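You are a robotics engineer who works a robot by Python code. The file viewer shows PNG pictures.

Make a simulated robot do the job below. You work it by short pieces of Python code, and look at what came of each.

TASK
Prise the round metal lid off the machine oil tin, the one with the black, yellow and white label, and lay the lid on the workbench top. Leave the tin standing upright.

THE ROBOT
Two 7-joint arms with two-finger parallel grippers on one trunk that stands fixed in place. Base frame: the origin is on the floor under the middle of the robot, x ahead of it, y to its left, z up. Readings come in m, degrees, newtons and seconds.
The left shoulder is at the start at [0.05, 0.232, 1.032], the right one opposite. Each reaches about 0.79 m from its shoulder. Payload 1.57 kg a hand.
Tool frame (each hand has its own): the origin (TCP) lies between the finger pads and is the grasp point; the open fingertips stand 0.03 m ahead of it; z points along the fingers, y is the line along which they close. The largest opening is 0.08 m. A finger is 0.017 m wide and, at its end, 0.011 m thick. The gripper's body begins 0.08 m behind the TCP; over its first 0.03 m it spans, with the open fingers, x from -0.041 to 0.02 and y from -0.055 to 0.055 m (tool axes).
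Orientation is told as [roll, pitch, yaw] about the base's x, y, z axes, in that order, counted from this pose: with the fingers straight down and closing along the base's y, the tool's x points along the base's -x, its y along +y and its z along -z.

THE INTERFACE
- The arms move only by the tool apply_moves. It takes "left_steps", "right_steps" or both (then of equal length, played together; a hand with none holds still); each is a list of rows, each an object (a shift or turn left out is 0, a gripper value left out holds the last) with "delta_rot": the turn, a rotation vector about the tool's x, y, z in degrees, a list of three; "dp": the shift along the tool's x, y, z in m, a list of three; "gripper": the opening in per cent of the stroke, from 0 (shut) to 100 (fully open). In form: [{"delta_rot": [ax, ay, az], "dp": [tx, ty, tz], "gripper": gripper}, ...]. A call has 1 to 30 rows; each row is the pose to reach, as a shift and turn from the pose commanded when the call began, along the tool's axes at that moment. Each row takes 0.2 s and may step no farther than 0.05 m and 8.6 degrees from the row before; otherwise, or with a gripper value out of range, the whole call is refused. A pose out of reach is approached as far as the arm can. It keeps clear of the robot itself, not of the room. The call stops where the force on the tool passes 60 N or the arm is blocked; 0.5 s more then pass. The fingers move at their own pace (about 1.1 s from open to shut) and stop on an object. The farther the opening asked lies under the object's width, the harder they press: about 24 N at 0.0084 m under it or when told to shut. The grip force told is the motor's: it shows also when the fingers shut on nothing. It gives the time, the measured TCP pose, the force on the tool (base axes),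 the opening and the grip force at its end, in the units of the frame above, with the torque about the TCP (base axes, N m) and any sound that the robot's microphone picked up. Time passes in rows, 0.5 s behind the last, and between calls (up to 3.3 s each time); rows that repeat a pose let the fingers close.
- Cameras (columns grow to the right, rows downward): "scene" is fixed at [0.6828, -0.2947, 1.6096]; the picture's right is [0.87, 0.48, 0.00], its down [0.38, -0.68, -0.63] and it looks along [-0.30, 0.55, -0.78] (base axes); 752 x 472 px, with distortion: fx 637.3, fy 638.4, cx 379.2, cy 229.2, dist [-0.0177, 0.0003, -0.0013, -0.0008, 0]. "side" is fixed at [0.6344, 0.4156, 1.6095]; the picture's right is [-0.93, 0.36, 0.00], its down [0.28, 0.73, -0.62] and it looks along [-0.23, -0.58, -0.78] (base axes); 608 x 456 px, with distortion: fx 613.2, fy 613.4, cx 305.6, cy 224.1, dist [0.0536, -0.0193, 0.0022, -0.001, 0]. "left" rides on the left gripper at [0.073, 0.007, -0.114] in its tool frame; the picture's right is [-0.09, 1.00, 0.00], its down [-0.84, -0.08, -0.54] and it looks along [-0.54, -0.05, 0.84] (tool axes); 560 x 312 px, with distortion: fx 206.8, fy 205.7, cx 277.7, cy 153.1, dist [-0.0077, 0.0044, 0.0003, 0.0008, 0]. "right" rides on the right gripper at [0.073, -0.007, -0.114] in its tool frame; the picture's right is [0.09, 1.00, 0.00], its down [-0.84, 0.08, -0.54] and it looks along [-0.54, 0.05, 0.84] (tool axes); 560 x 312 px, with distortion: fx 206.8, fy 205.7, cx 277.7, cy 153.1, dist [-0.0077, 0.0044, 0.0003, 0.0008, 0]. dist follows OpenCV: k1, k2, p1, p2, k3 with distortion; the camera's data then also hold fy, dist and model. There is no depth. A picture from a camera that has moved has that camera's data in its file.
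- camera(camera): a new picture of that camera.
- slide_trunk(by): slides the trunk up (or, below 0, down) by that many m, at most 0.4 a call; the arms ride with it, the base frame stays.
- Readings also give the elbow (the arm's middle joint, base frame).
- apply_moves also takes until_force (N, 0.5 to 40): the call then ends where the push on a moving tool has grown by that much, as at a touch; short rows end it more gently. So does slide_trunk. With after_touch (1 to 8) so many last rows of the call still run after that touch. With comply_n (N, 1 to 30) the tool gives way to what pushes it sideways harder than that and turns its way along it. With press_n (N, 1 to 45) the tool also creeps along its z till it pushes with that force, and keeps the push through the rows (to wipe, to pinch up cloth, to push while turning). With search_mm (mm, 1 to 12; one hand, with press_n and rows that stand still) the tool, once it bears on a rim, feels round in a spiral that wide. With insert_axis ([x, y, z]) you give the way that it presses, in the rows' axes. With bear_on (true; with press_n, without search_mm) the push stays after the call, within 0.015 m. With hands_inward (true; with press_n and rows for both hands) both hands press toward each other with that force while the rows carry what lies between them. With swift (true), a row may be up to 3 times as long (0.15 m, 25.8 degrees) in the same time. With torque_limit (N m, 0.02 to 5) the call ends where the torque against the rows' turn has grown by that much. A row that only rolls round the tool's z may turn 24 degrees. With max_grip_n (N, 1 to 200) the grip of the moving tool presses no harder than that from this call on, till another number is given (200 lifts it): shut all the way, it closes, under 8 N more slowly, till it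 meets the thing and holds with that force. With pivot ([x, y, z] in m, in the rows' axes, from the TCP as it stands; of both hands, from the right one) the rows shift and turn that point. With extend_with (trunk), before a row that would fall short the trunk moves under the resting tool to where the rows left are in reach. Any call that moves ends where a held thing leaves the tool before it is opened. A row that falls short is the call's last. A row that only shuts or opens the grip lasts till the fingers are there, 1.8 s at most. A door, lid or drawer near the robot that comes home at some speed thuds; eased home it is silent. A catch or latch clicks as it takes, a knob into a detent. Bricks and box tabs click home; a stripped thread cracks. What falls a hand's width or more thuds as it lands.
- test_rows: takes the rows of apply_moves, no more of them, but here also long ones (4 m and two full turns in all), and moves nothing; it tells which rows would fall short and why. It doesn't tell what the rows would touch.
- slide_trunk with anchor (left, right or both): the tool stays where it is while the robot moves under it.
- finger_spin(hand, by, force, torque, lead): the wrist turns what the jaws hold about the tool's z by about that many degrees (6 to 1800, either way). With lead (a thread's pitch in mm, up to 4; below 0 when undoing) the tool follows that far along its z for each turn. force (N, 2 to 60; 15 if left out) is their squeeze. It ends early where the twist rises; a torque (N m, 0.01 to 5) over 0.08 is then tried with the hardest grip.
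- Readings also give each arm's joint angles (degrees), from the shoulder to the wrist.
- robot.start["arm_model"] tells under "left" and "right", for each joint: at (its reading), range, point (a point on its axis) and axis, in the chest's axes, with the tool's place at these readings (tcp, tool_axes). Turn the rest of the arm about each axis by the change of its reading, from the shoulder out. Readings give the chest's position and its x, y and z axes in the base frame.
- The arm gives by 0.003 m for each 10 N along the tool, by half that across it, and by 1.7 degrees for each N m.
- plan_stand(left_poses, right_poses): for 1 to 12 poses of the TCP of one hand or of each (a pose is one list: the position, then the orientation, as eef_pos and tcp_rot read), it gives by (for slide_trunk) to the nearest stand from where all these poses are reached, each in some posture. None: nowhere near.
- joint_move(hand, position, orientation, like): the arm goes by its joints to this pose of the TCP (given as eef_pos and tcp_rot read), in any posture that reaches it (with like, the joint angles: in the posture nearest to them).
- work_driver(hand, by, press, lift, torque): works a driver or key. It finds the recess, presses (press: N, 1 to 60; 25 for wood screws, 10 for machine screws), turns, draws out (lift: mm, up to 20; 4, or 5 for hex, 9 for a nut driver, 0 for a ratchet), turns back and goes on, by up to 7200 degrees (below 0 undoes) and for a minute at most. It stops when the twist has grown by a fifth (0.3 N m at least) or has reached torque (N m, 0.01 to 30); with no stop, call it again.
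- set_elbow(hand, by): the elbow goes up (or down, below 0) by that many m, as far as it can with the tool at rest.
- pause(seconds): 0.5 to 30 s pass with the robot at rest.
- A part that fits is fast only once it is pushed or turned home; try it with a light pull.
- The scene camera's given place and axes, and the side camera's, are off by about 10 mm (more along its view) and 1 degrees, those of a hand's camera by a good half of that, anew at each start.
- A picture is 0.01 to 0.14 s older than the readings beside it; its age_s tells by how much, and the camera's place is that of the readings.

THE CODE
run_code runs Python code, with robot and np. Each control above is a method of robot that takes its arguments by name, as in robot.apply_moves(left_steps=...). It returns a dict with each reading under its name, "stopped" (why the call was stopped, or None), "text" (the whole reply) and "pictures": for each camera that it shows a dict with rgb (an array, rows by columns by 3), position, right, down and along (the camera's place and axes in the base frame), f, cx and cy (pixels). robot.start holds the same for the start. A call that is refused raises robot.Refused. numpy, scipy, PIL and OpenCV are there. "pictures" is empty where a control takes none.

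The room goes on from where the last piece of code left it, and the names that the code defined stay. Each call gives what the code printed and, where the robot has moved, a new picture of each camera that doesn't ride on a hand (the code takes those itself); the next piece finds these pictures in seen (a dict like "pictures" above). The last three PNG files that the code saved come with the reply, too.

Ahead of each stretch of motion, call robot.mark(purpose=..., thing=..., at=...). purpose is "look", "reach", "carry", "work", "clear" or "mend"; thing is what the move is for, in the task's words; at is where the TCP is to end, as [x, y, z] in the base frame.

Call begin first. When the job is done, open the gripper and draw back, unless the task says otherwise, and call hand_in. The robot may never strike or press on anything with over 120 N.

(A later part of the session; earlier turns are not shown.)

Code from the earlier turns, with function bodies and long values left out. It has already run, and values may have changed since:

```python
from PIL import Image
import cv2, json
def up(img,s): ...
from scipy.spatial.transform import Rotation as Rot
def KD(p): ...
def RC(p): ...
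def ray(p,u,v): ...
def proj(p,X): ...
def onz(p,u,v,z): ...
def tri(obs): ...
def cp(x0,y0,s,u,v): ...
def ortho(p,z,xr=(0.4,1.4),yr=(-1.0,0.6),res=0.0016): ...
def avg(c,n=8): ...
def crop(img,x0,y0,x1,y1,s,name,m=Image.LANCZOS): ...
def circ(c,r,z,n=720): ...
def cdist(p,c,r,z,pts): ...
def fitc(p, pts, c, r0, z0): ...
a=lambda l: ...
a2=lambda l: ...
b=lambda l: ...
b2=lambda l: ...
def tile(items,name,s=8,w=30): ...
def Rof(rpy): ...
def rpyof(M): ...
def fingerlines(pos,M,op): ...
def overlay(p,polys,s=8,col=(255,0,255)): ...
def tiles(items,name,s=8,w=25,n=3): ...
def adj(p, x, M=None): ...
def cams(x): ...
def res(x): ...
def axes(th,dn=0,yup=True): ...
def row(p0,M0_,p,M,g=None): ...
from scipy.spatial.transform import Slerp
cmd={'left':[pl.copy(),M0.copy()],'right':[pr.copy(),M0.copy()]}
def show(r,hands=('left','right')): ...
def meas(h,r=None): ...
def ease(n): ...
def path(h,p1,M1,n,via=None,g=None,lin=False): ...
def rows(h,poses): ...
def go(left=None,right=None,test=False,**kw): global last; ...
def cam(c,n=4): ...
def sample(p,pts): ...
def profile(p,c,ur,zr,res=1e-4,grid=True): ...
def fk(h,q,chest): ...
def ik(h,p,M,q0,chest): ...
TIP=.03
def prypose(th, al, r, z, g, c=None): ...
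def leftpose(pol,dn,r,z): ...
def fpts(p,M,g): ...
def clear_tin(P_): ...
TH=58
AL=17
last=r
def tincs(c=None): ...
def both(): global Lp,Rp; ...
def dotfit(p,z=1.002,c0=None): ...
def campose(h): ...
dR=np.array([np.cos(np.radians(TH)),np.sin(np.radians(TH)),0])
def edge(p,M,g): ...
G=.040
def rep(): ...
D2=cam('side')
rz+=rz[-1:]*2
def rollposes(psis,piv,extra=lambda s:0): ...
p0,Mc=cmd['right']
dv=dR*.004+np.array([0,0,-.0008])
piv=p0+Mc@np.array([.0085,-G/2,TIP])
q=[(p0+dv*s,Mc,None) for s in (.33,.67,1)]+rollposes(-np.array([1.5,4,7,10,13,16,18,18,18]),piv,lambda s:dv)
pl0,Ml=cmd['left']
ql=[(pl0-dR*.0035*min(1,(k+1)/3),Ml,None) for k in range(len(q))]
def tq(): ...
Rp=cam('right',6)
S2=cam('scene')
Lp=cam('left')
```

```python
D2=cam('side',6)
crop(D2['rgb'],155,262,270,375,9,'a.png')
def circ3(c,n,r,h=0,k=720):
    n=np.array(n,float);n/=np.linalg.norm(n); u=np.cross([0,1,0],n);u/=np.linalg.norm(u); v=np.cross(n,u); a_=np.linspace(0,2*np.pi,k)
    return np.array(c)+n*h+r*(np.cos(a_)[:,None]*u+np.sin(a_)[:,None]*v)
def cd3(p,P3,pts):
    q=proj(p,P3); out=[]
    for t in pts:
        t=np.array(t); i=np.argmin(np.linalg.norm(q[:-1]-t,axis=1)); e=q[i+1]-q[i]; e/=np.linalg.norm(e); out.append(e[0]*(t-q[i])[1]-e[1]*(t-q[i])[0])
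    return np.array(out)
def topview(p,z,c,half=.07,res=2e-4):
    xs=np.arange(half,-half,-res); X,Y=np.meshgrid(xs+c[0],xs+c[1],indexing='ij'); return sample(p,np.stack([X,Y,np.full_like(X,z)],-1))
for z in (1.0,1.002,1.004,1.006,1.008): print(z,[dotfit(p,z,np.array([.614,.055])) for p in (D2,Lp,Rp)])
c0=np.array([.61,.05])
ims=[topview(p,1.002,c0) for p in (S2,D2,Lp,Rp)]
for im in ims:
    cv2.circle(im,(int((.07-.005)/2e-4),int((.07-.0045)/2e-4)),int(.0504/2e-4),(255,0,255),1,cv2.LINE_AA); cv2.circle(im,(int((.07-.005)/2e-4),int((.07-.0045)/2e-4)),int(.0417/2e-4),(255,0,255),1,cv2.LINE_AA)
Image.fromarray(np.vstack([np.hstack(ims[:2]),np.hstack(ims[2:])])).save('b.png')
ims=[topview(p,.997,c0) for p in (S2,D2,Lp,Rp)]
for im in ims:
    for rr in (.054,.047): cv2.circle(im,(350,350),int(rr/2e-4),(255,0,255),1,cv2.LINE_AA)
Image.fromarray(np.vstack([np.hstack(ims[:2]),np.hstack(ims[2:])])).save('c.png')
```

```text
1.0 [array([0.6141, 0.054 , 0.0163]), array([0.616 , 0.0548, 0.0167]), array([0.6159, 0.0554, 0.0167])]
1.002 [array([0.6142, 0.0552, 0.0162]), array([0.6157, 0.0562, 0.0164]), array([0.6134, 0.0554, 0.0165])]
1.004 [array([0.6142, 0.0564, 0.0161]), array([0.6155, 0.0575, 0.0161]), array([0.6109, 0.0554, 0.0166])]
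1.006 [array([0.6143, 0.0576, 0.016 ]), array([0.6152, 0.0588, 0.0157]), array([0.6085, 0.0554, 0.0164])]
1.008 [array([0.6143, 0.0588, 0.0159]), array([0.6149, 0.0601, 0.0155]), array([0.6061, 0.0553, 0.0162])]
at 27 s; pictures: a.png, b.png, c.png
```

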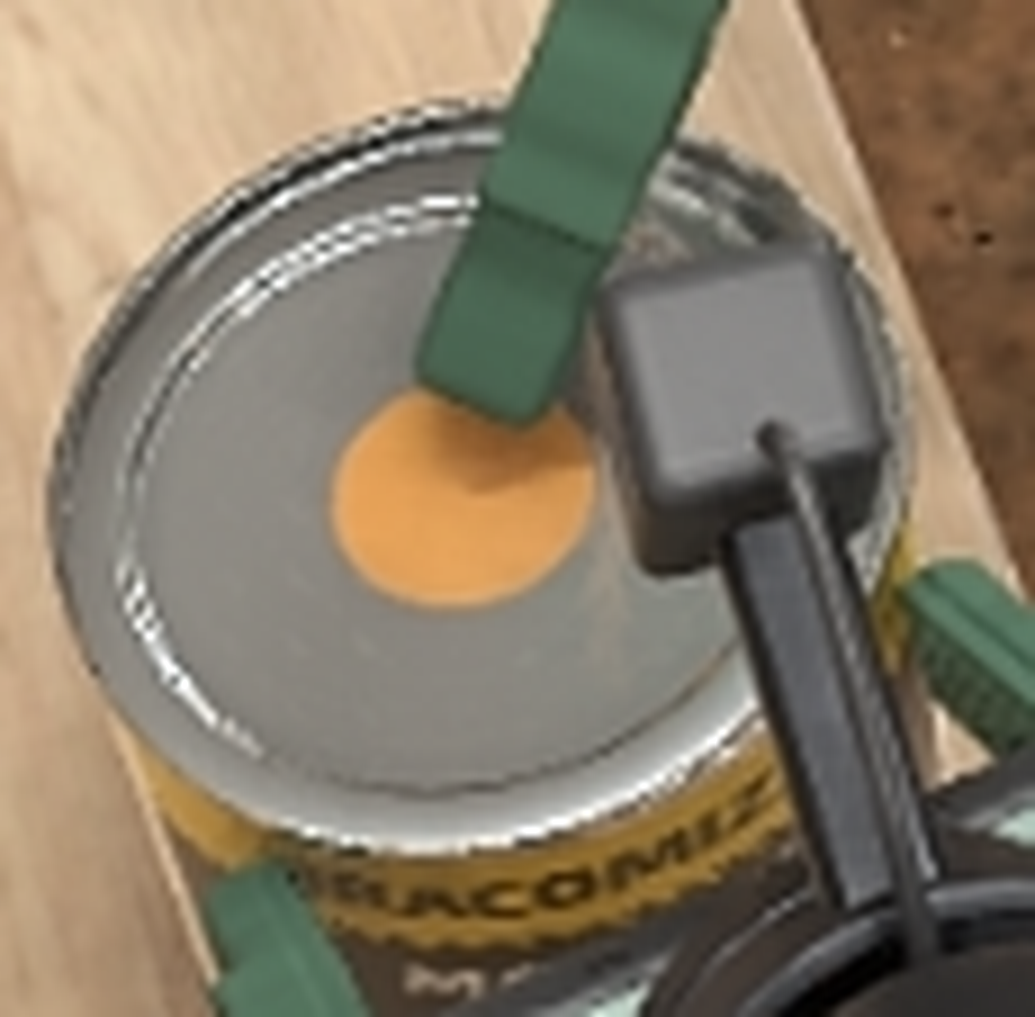

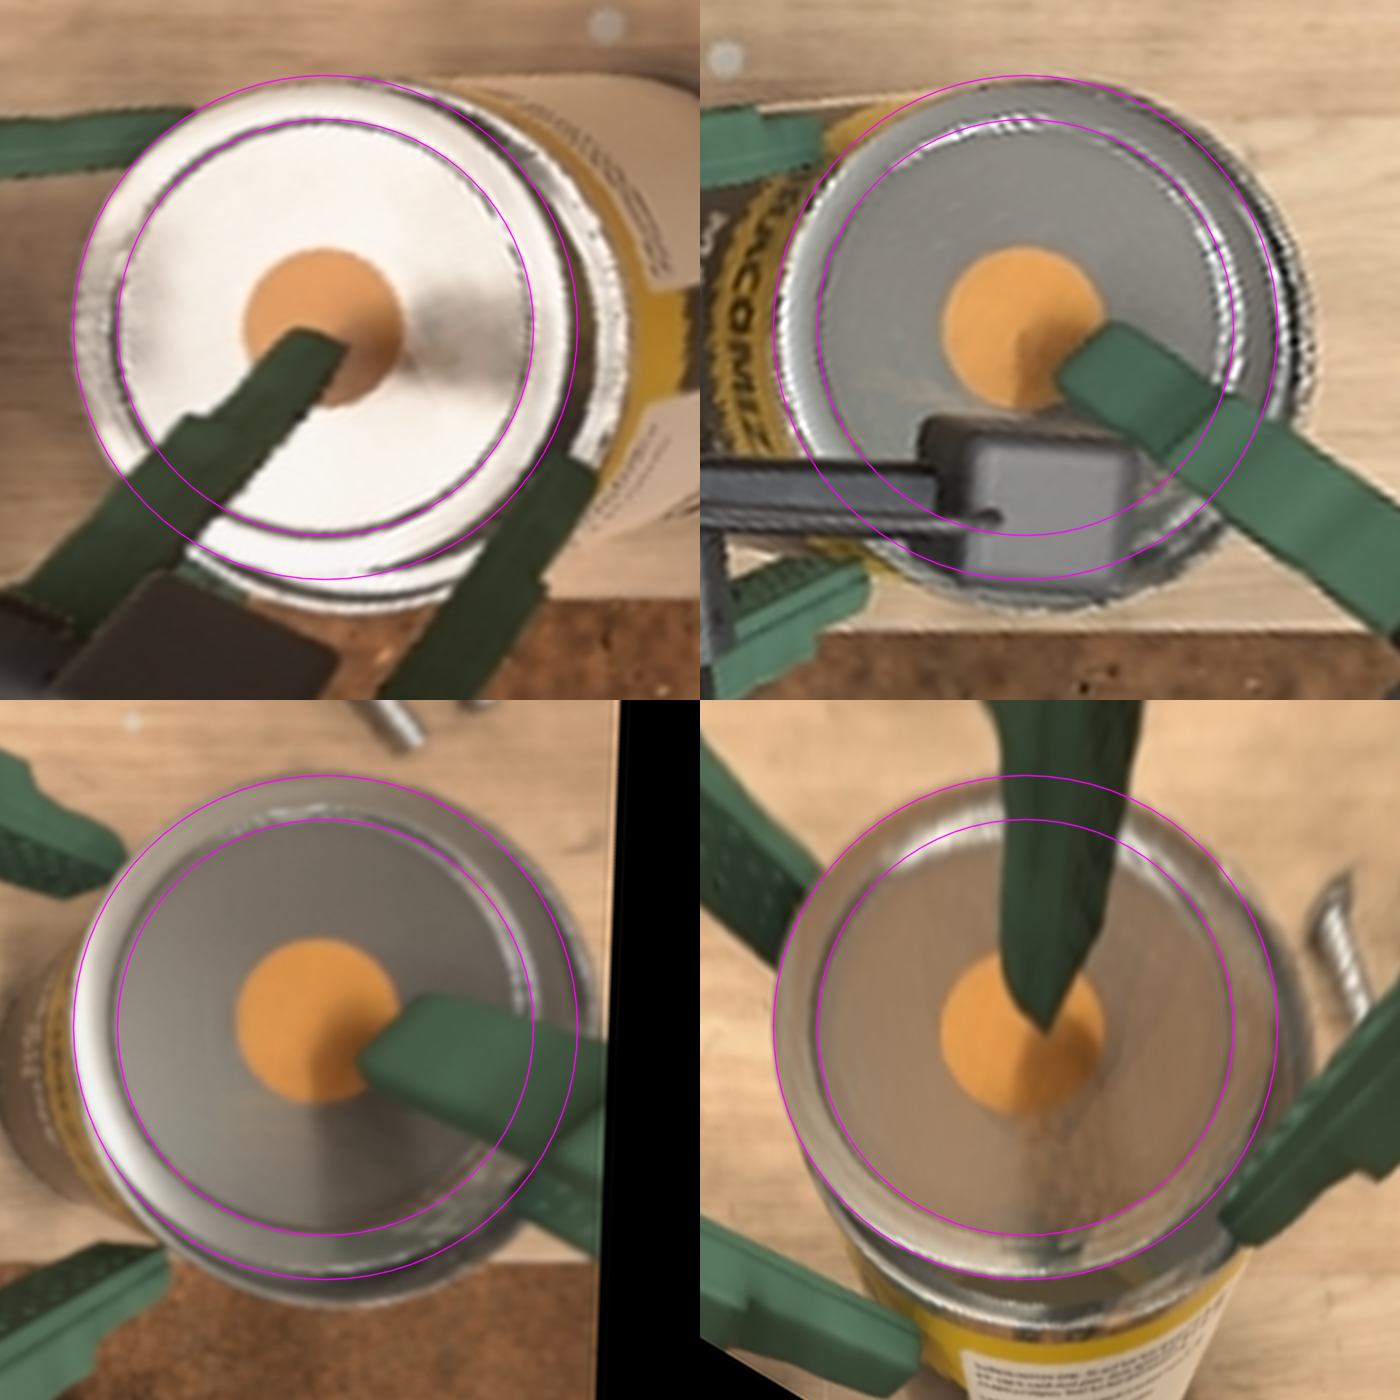

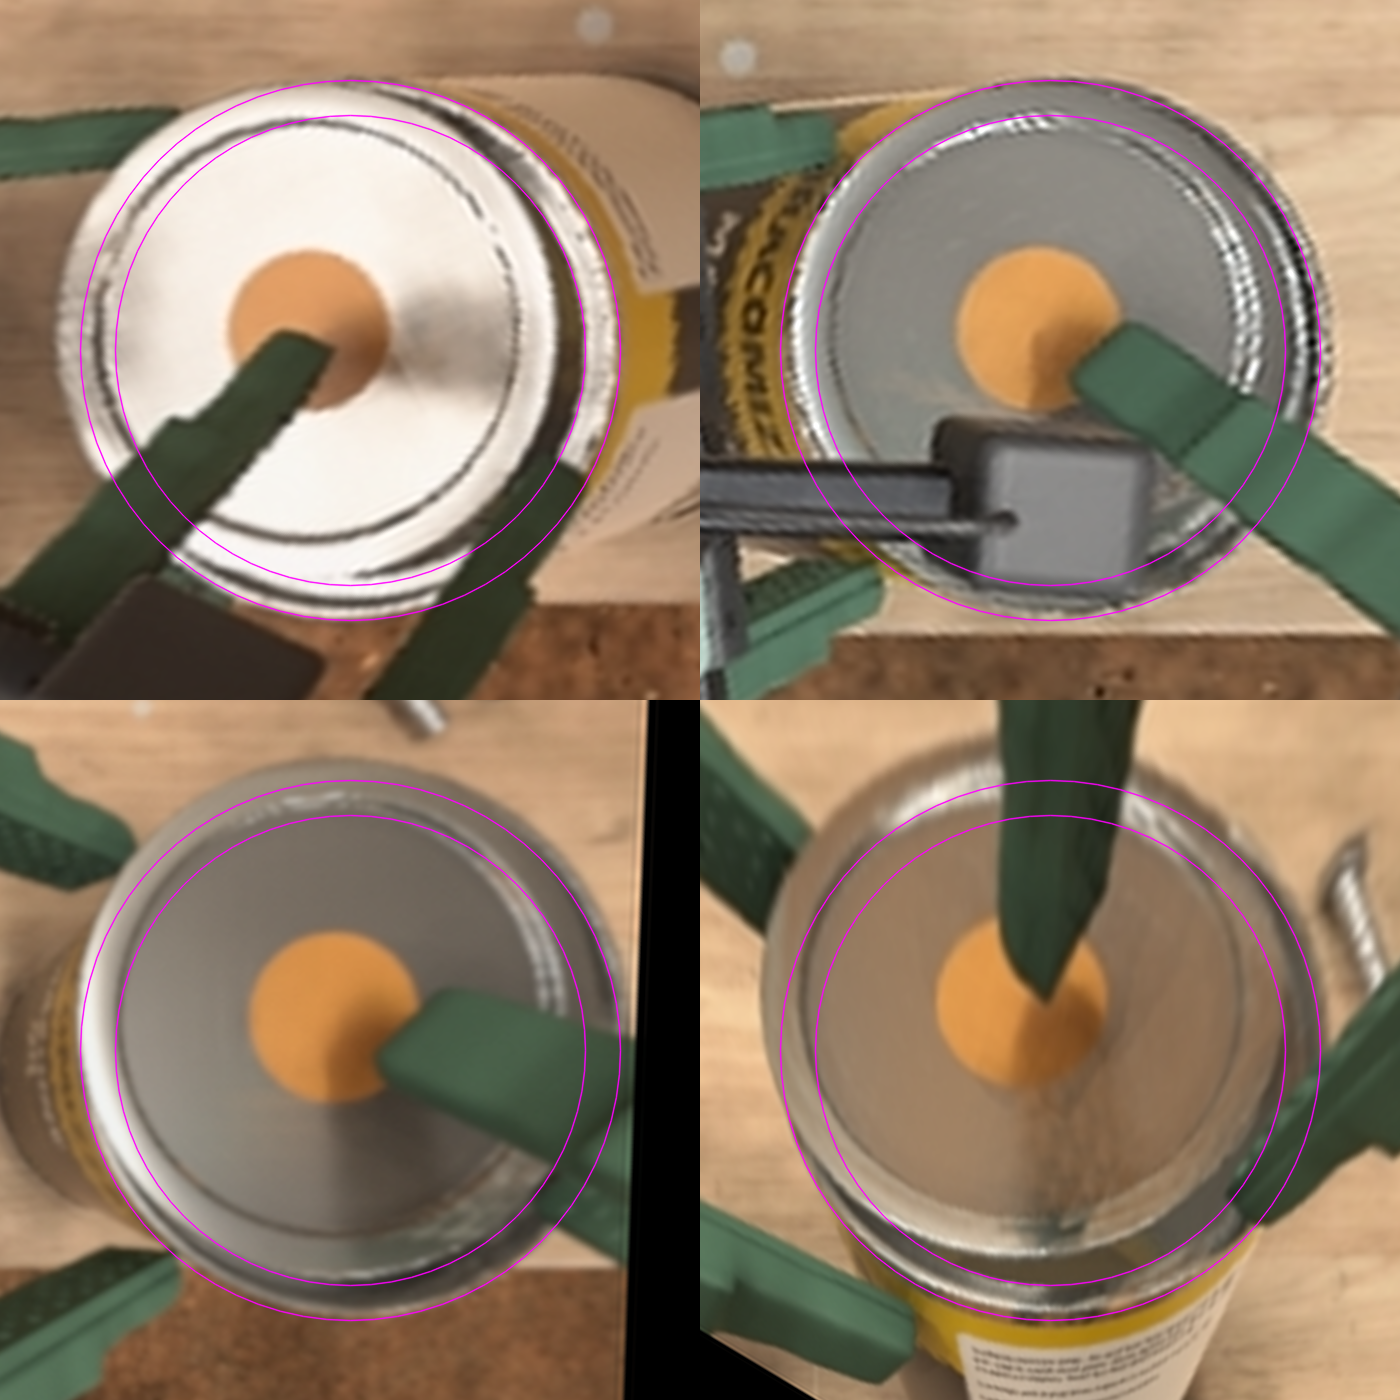

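```python
tc=np.array([.6103,.0493,1.002]); lc=np.array([.6144,.0553,1.002])
def unit(a): return np.array([np.cos(np.radians(a)),np.sin(np.radians(a)),0])
def clear2(P_,lc_):
    def cyl(c,R_,z0,z1):
        r=np.hypot(P_[:,0]-c[0],P_[:,1]-c[1])-R_; z=np.maximum(P_[:,2]-z1,z0-P_[:,2])
        return round(float(np.min(np.where((r>0)&(z>0),np.hypot(r,z),np.maximum(r,z))))*1000,1)
    return cyl(tc,.054,.88,.9975),cyl(lc_,.0515,.9975,1.002)
def bez(pts,t):
    pts=[np.array(p,float) for p in pts]
    while len(pts)>1: pts=[(1-t)*a_+t*b_ for a_,b_ in zip(pts[:-1],pts[1:])]
    return pts[0]
def curve(h,loc,ctrl,M1,n,pre=None,gf=None):
    # the tool point loc follows a Bezier curve while the hand turns
    p0,Ma=pre or cmd[h]; s=ease(n); Ms=Slerp([0,1],Rot.from_matrix([Ma,M1]))(s).as_matrix(); e0=p0+Ma@loc
    return [(bez([e0]+ctrl,t)-M@loc,M,None if gf is None else gf((k+1)/n)) for k,(t,M) in enumerate(zip(s,Ms))]
u=unit(285); PUSH=.035; c1=lc+u*PUSH
THG=75; dG=unit(THG); MG=axes(THG); ZM=.9997
pG=np.r_[c1[:2],ZM]-dG*(.032+TIP)
locR=np.array([0,-.02,TIP]); eG=pG+MG@locR
p0,Mc=cmd['right']; back=-dR*.005+np.array([0,0,.005])
qR=[(p0+back*s,Mc,None) for s in (.4,1)]
e0=p0+back+Mc@locR
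qR+=curve('right',locR,[e0-dR*.018+[0,0,.012],eG-dG*.025+[0,0,.012],eG],MG,17,pre=(p0+back,Mc))
_,MP=leftpose(105,35,0,1); locL=np.array([-.0085,0,TIP]); ZP=.9992
eP=np.r_[lc[:2],ZP]-u*.058
p0,Mc=cmd['left']; back=dR*.007
qL=[(p0+back*s,Mc,None) for s in (.5,1)]
e0=p0+back+Mc@locL
qL+=curve('left',locL,[e0+unit(95)*.018,eP-u*.016-[0,0,.002],eP],MP,17,pre=(p0+back,Mc),gf=lambda s:100-44*np.clip((s-.5)/.4,0,1))
print([clear2(fpts(p,M,.04),lc) for p,M,g in qR]);print([clear2(fpts(p,M,(g or 100)*.0008),lc) for p,M,g in qL])
t=go(left=qL,right=qR,test=True)
# the way on to the bench's front edge
for thl,yl in ((40,-.13),(30,-.13),(45,-.12)):
    Ml=axes(thl); cl=np.array([.566,yl,.8862]); plc=cl-unit(thl)*(.032+TIP)
    seq=[q for q in qR[1::3]]+[qR[-1],(pG-dG*.08+[0,0,.02],MG,None),(plc+[0,0,.03],Ml,None),(plc,Ml,None)]
    print(thl,yl,end=' ');go(right=seq,test=True)
```

```text
[(-1.3, 0.5), (1.7, 3.5), (2.0, 4.0), (3.0, 5.6), (4.8, 7.9), (6.9, 10.5), (8.0, 13.1), (9.0, 15.5), (9.7, 17.6), (10.5, 19.5), (11.4, 20.9), (12.2, 21.8), (12.2, 22.3), (11.3, 22.5), (9.6, 22.3), (7.3, 21.9), (5.0, 21.5), (3.3, 21.2), (2.6, 21.1)]
[(-2.6, 2.8), (-2.4, 4.7), (-2.1, 5.1), (-1.1, 6.1), (0.4, 7.6), (2.4, 8.7), (4.9, 9.8), (7.6, 10.5), (10.2, 10.6), (12.6, 11.8), (13.8, 12.7), (14.5, 12.5), (15.2, 12.3), (15.4, 12.2), (14.7, 11.6), (13.1, 10.3), (11.6, 8.7), (10.4, 7.7), (10.1, 7.4)]
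every row is in reach
40 -0.13 every row is in reach
30 -0.13 every row is in reach
45 -0.12 every row is in reach
at 27 s; pictures: scene, side
```

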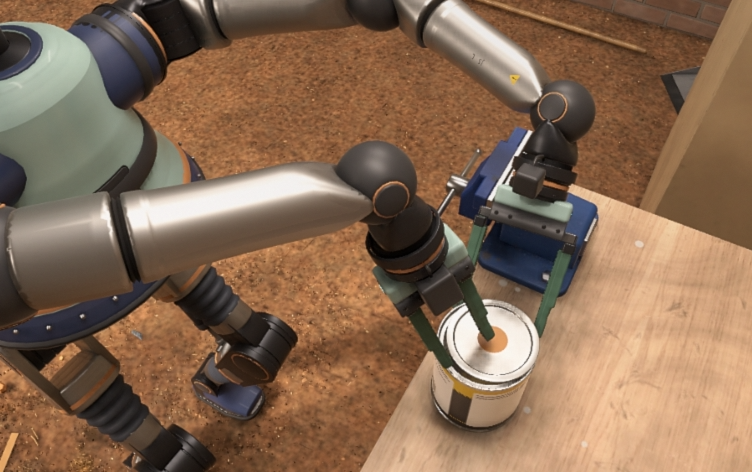

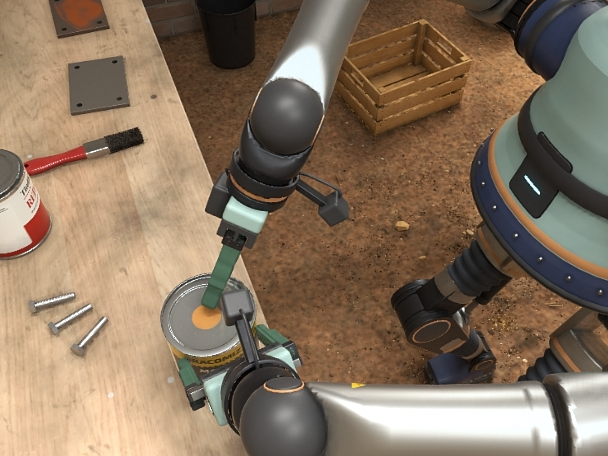

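```python
p0,Mc=cmd['left']; b1=unit(63)*.0035; back=b1+unit(95)*.006
qL=[(p0+b1,Mc,None),(p0+b1+unit(95)*.003,Mc,None),(p0+back,Mc,None)]
e0=p0+back+Mc@locL
qL+=curve('left',locL,[e0+unit(95)*.014,eP-u*.014-[0,0,.002],eP],MP,17,pre=(p0+back,Mc),gf=lambda s:100-44*np.clip((s-.5)/.4,0,1))
p0,Mc=cmd['right']; qR=[(p0-dR*.001,Mc,None)]+qR
print([clear2(fpts(p,M,(g or 100)*.0008),lc) for p,M,g in qL],len(qL),len(qR))
robot.mark(purpose='reach',thing='lid of the machine oil tin',at=pG.tolist())
r=go(left=qL,right=qR)
def low(h,loc):
    M=meas(h)[1]; print(h,'point: meas',meas(h)[0]+M@loc,'cam',campose(h)+M@loc,'cmd',cmd[h][0]+cmd[h][1]@loc,'fk',fk(h,last[h+'_joint angles'],np.array(last['chest position']))[0]+M@loc)
low('left',locL); low('right',np.array([0,0,TIP]))
Rp=cam('right',8);Lp=cam('left');S2=cam('scene');D2=cam('side')
print(dotfit(D2,1.002,lc),dotfit(Lp,1.002,lc))
up(Rp['rgb'],2).save('a.png'); crop(Lp['rgb'],170,0,390,200,5,'b.png')
im,D=profile(Rp,tc,(-.08,.08),(.97,1.03),1.3e-4); Image.fromarray(im).save('c.png')
```

```text
[(-2.4, 2.7), (-0.5, 3.8), (1.6, 5.5), (1.9, 5.9), (2.6, 6.8), (3.7, 7.9), (5.3, 8.8), (7.2, 9.6), (9.2, 10.1), (11.3, 9.9), (13.0, 10.8), (13.8, 11.7), (14.2, 11.5), (14.8, 11.5), (14.8, 11.6), (14.2, 11.1), (12.8, 10.0), (11.4, 8.5), (10.4, 7.7), (10.1, 7.4)] 20 20
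t 31.1 stopped None
left [0.5937, 0.1305, 1.0239] [-0.1, 54.7, 104.9] F [0.6, 0.3, 0.5] T [-0.02, 0.0, 0.02] op 0.0451 gf 0.1 q [102.2, 39.4, -105.3, 67.4, -30.4, 55.2, -65.8]
right [0.6069, -0.0391, 0.9981] [90.1, 0.0, -15.3] F [0.4, 0.2, 0.1] T [0.02, 0.02, 0.0] op 0.0402 gf 0.1 q [58.3, 26.1, -51.0, 63.1, -40.7, 49.8, -172.4]
["left joints allow a turn about the tool's z of: [120.0, -260.0]", "right joints allow a turn about the tool's z of: [360.0, 0.0]", 'trunk travel left (down, up): [-0.278, 0.164]', 'chest position: [-0.0003, -0.0003, 1.111]']
left point: meas [0.5988 0.1116 0.9996] cam [0.5997 0.1123 1.0009] cmd [0.5994 0.1113 0.9992] fk [0.5984 0.1106 0.9984]
right point: meas [ 0.6148 -0.0102  0.9982] cam [ 0.6144 -0.0096  0.9986] cmd [ 0.6152 -0.0094  0.9997] fk [ 0.6148 -0.0099  0.9976]
[0.6143 0.0555 0.0161] [0.6152 0.0564 0.0168]
at 31 s; pictures: scene, side, a.png, b.png, c.png
```

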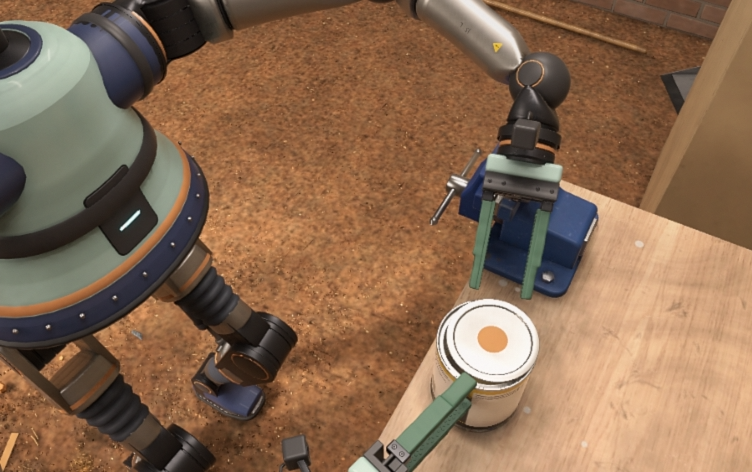

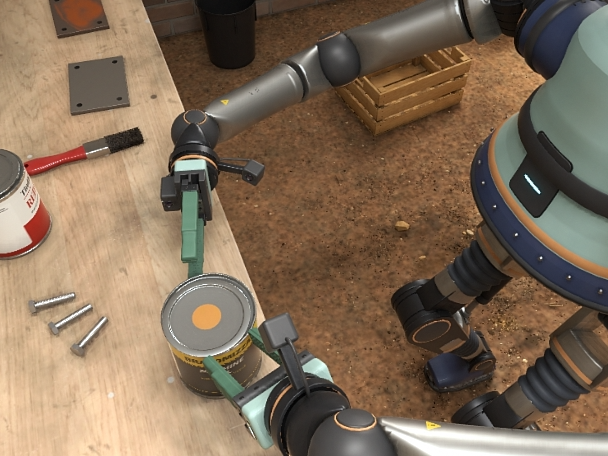

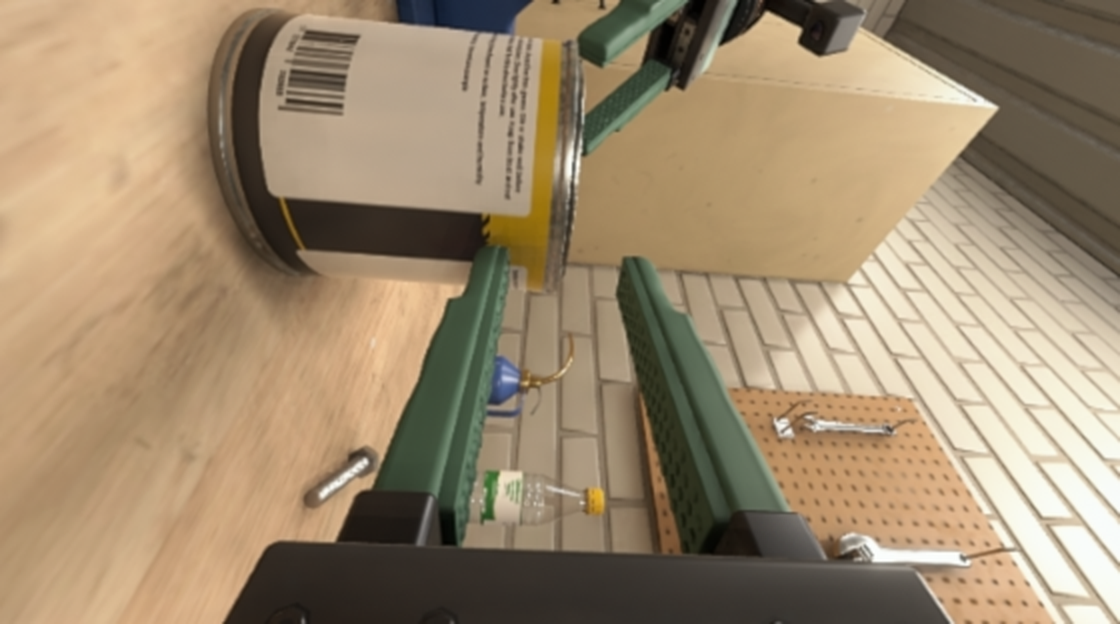

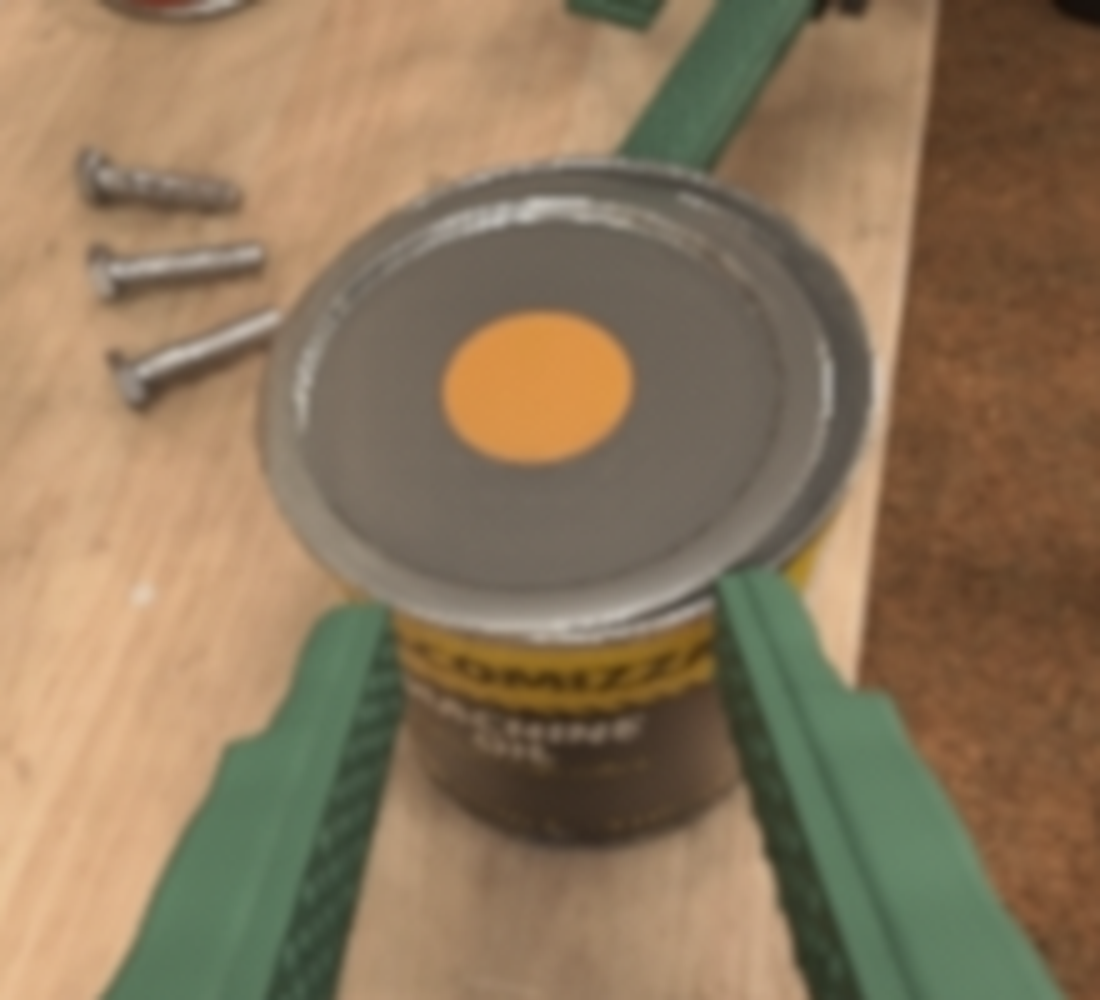

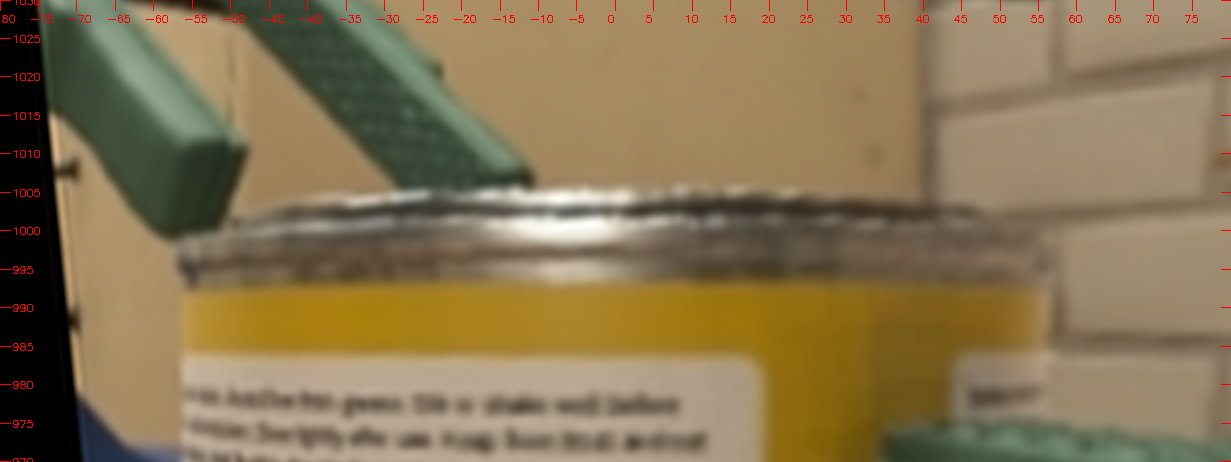

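```python
p0,Mc=cmd['left']; n=12
qL=[(p0+u*.0447*s+np.array([0,0,.0005]),Mc,None) for s in np.arange(1,n+1)/n]
robot.mark(purpose='work',thing='lid of the machine oil tin',at=qL[-1][0].tolist())
r=go(left=qL,until_force=4)
low('left',locL)
Rp=cam('right',8);Lp=cam('left');S2=cam('scene');D2=cam('side')
print(dotfit(D2,1.002,c1),dotfit(Lp,1.002,c1))
crop(Rp['rgb'],200,0,380,190,6,'a.png'); crop(Lp['rgb'],170,0,390,200,5,'b.png')
ims=[topview(p,.9975,tc,.09,2.6e-4) for p in (S2,D2)]
for im in ims: cv2.circle(im,(346,346),int(.054/2.6e-4),(255,0,255),1,cv2.LINE_AA)
Image.fromarray(np.hstack(ims)).save('c.png')
```

```text
t 33.9 stopped None
left [0.6052, 0.0861, 1.0258] [-0.1, 54.7, 104.9] F [-0.3, 0.6, -0.3] T [-0.02, -0.03, 0.0] op 0.0451 gf 0.0 q [101.5, 32.9, -104.6, 64.2, -31.1, 52.8, -62.9]
right [0.6069, -0.0392, 0.9983] [90.1, 0.0, -15.3] F [0.0, 0.2, -1.4] T [0.01, 0.01, 0.01] op 0.0402 gf 0.0 q [58.4, 26.1, -51.1, 63.1, -40.7, 49.7, -172.4]
["left joints allow a turn about the tool's z of: [120.0, -260.0]", 'trunk travel left (down, up): [-0.278, 0.164]', 'chest position: [-0.0004, -0.0004, 1.111]']
left point: meas [0.6103 0.0672 1.0015] cam [0.6109 0.0686 1.0022] cmd [0.611  0.0681 0.9997] fk [0.6096 0.0671 0.9999]
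[0.6233 0.0279 0.0241] [0.624  0.0244 0.0253]
at 34 s; pictures: scene, side, a.png, b.png, c.png
```

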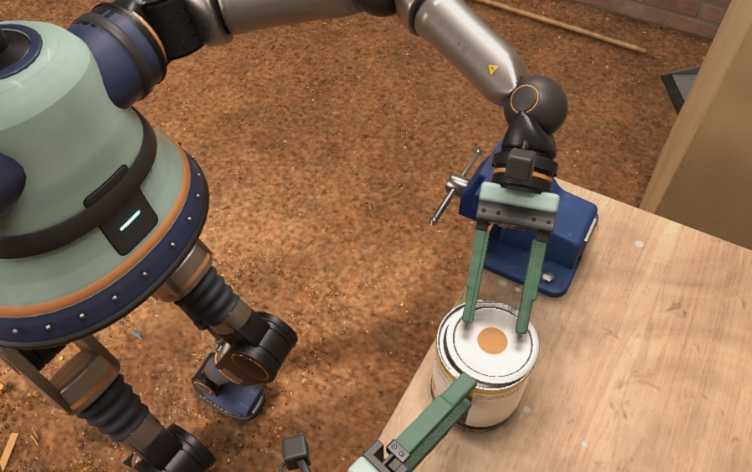

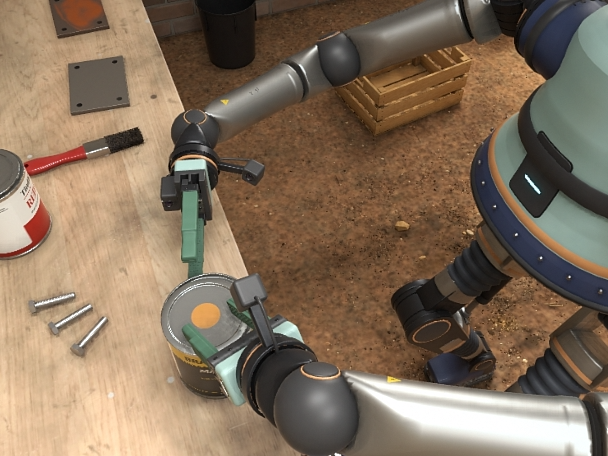

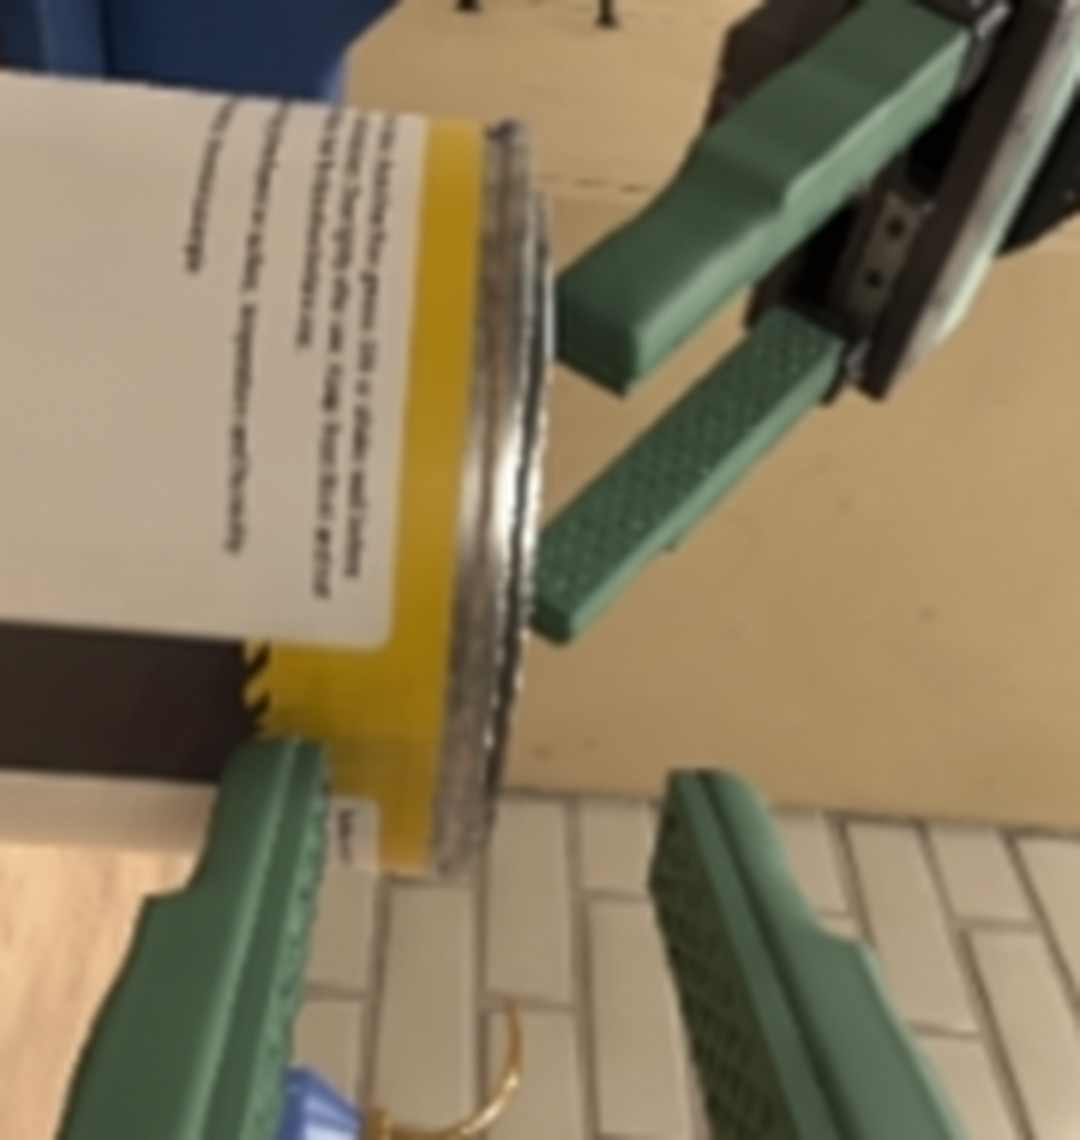

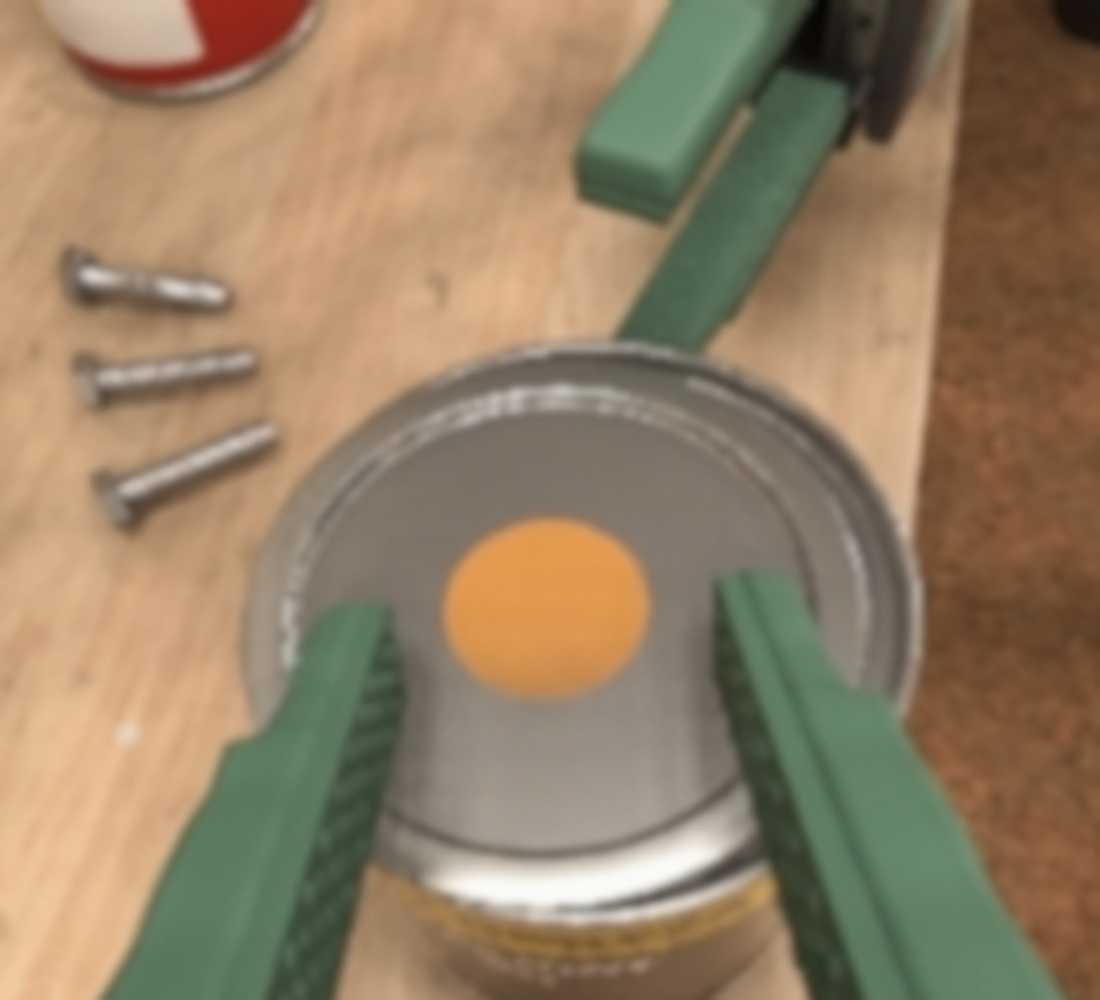

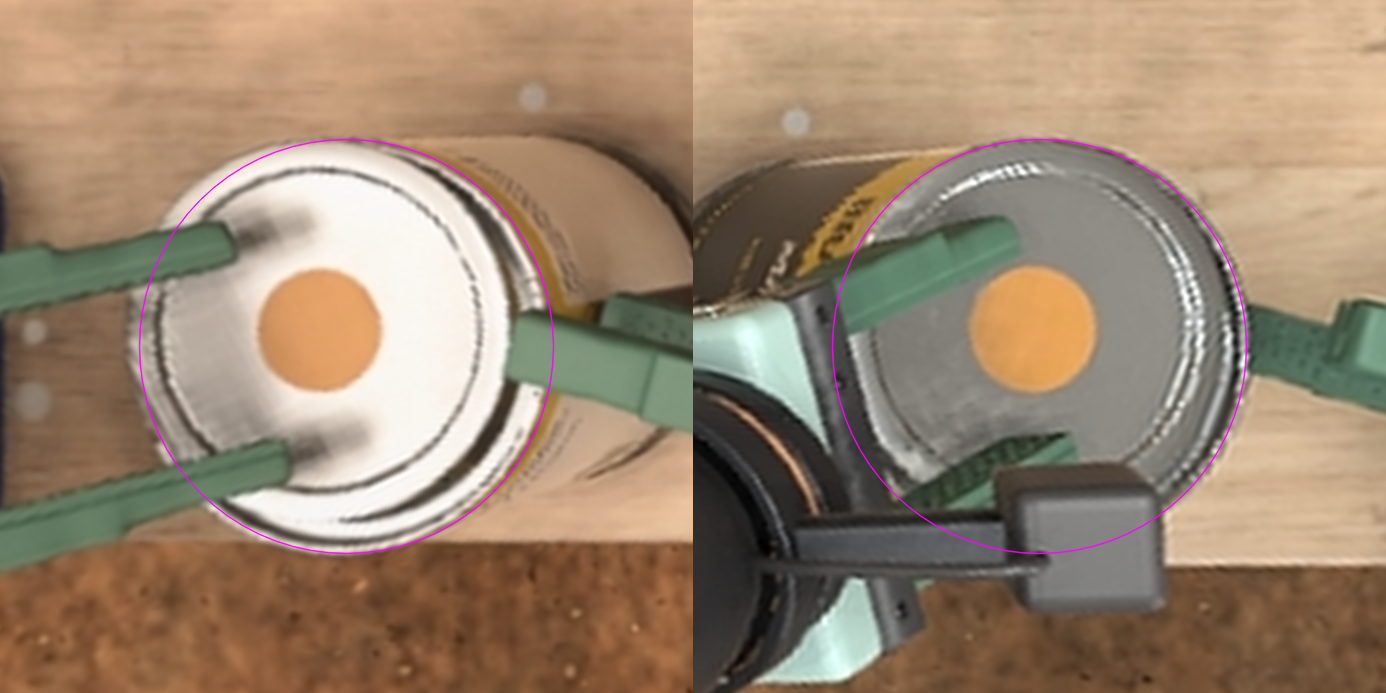

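```python
lc=np.r_[dotfit(D2,1.002,lc)[:2],1.002]; print('lid',lc)
p0,Mc=cmd['left']; tipm=meas('left')[0]+Mc@locL; fw=float((lc-tipm)@u); print(fw)
qL=[(p0+u*fw*s,Mc,None) for s in (.3,.7,1)]
robot.mark(purpose='mend',thing='lid of the machine oil tin',at=(p0+u*(fw+.033)).tolist())
r=go(left=qL)
lc=np.r_[dotfit(cam('side'),1.002,lc)[:2],1.002]; print('lid',lc)
p0,Mc=cmd['left']; dv=c1-lc; dv[2]=0; side=unit(15)
qL=[(p0,Mc,None)]*2+[(p0+dv*s+side*.003*np.sin(np.pi*min(1,s*1.4)),Mc,None) for s in np.arange(1,11)/10]
try:
    r=go(left=qL,press_n=2.5,insert_axis=(Mc.T@np.array([0,0,-1.])).tolist())
except robot.Refused as e:
    print('refused',e)
low('left',locL)
Rp=cam('right',8);Lp=cam('left');S2=cam('scene');D2=cam('side')
print(dotfit(D2,1.002,c1),dotfit(Lp,1.002,c1))
crop(Rp['rgb'],200,0,380,190,6,'a.png'); crop(Lp['rgb'],170,0,390,200,5,'b.png')
ims=[topview(p,.9975,tc,.09,2.6e-4) for p in (S2,D2)]
for im in ims: cv2.circle(im,(346,346),int(.054/2.6e-4),(255,0,255),1,cv2.LINE_AA)
Image.fromarray(np.hstack(ims)).save('c.png')
```

```text
lid [0.6149 0.0536 1.002 ]
0.014194170964844212
t 34.8 stopped None
left [0.6088, 0.0725, 1.0247] [-0.1, 54.7, 104.9] F [-0.4, -0.2, 0.8] T [0.01, 0.0, -0.02] op 0.0451 gf 0.1 q [101.3, 30.8, -104.4, 62.9, -31.3, 52.2, -62.2]
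right [0.6069, -0.0392, 0.9983] [90.1, 0.0, -15.3] F [-0.2, 0.4, 0.3] T [0.03, 0.01, 0.01] op 0.0402 gf 0.0 q [58.4, 26.1, -51.1, 63.1, -40.7, 49.7, -172.4]
["left joints allow a turn about the tool's z of: [120.0, -260.0]", 'trunk travel left (down, up): [-0.278, 0.164]', 'chest position: [-0.0004, -0.0004, 1.111]']
lid [0.6149 0.0536 1.002 ]
t 37.5 stopped None
left [0.6156, 0.0413, 1.0243] [0.0, 54.7, 105.0] F [0.5, -0.3, 1.8] T [-0.07, -0.04, 0.01] op 0.0451 gf 0.1 q [100.5, 25.6, -103.8, 59.1, -31.7, 51.2, -60.8]
right [0.6067, -0.0392, 0.9984] [90.1, -0.1, -15.3] F [-0.5, 0.4, -0.3] T [-0.01, 0.0, 0.03] op 0.0402 gf 0.0 q [58.4, 26.1, -51.1, 63.1, -40.7, 49.7, -172.4]
["left joints allow a turn about the tool's z of: [120.0, -260.0]", 'trunk travel left (down, up): [-0.278, 0.164]', 'chest position: [-0.0006, -0.0004, 1.111]']
left point: meas [0.6207 0.0224 1.    ] cam [0.6231 0.0228 1.0002] cmd [0.6207 0.0224 1.    ] fk [0.6211 0.0226 1.0003]
[0.6187 0.0277 0.0199] [0.6247 0.023  0.023 ]
at 38 s; pictures: scene, side, a.png, b.png, c.png
```

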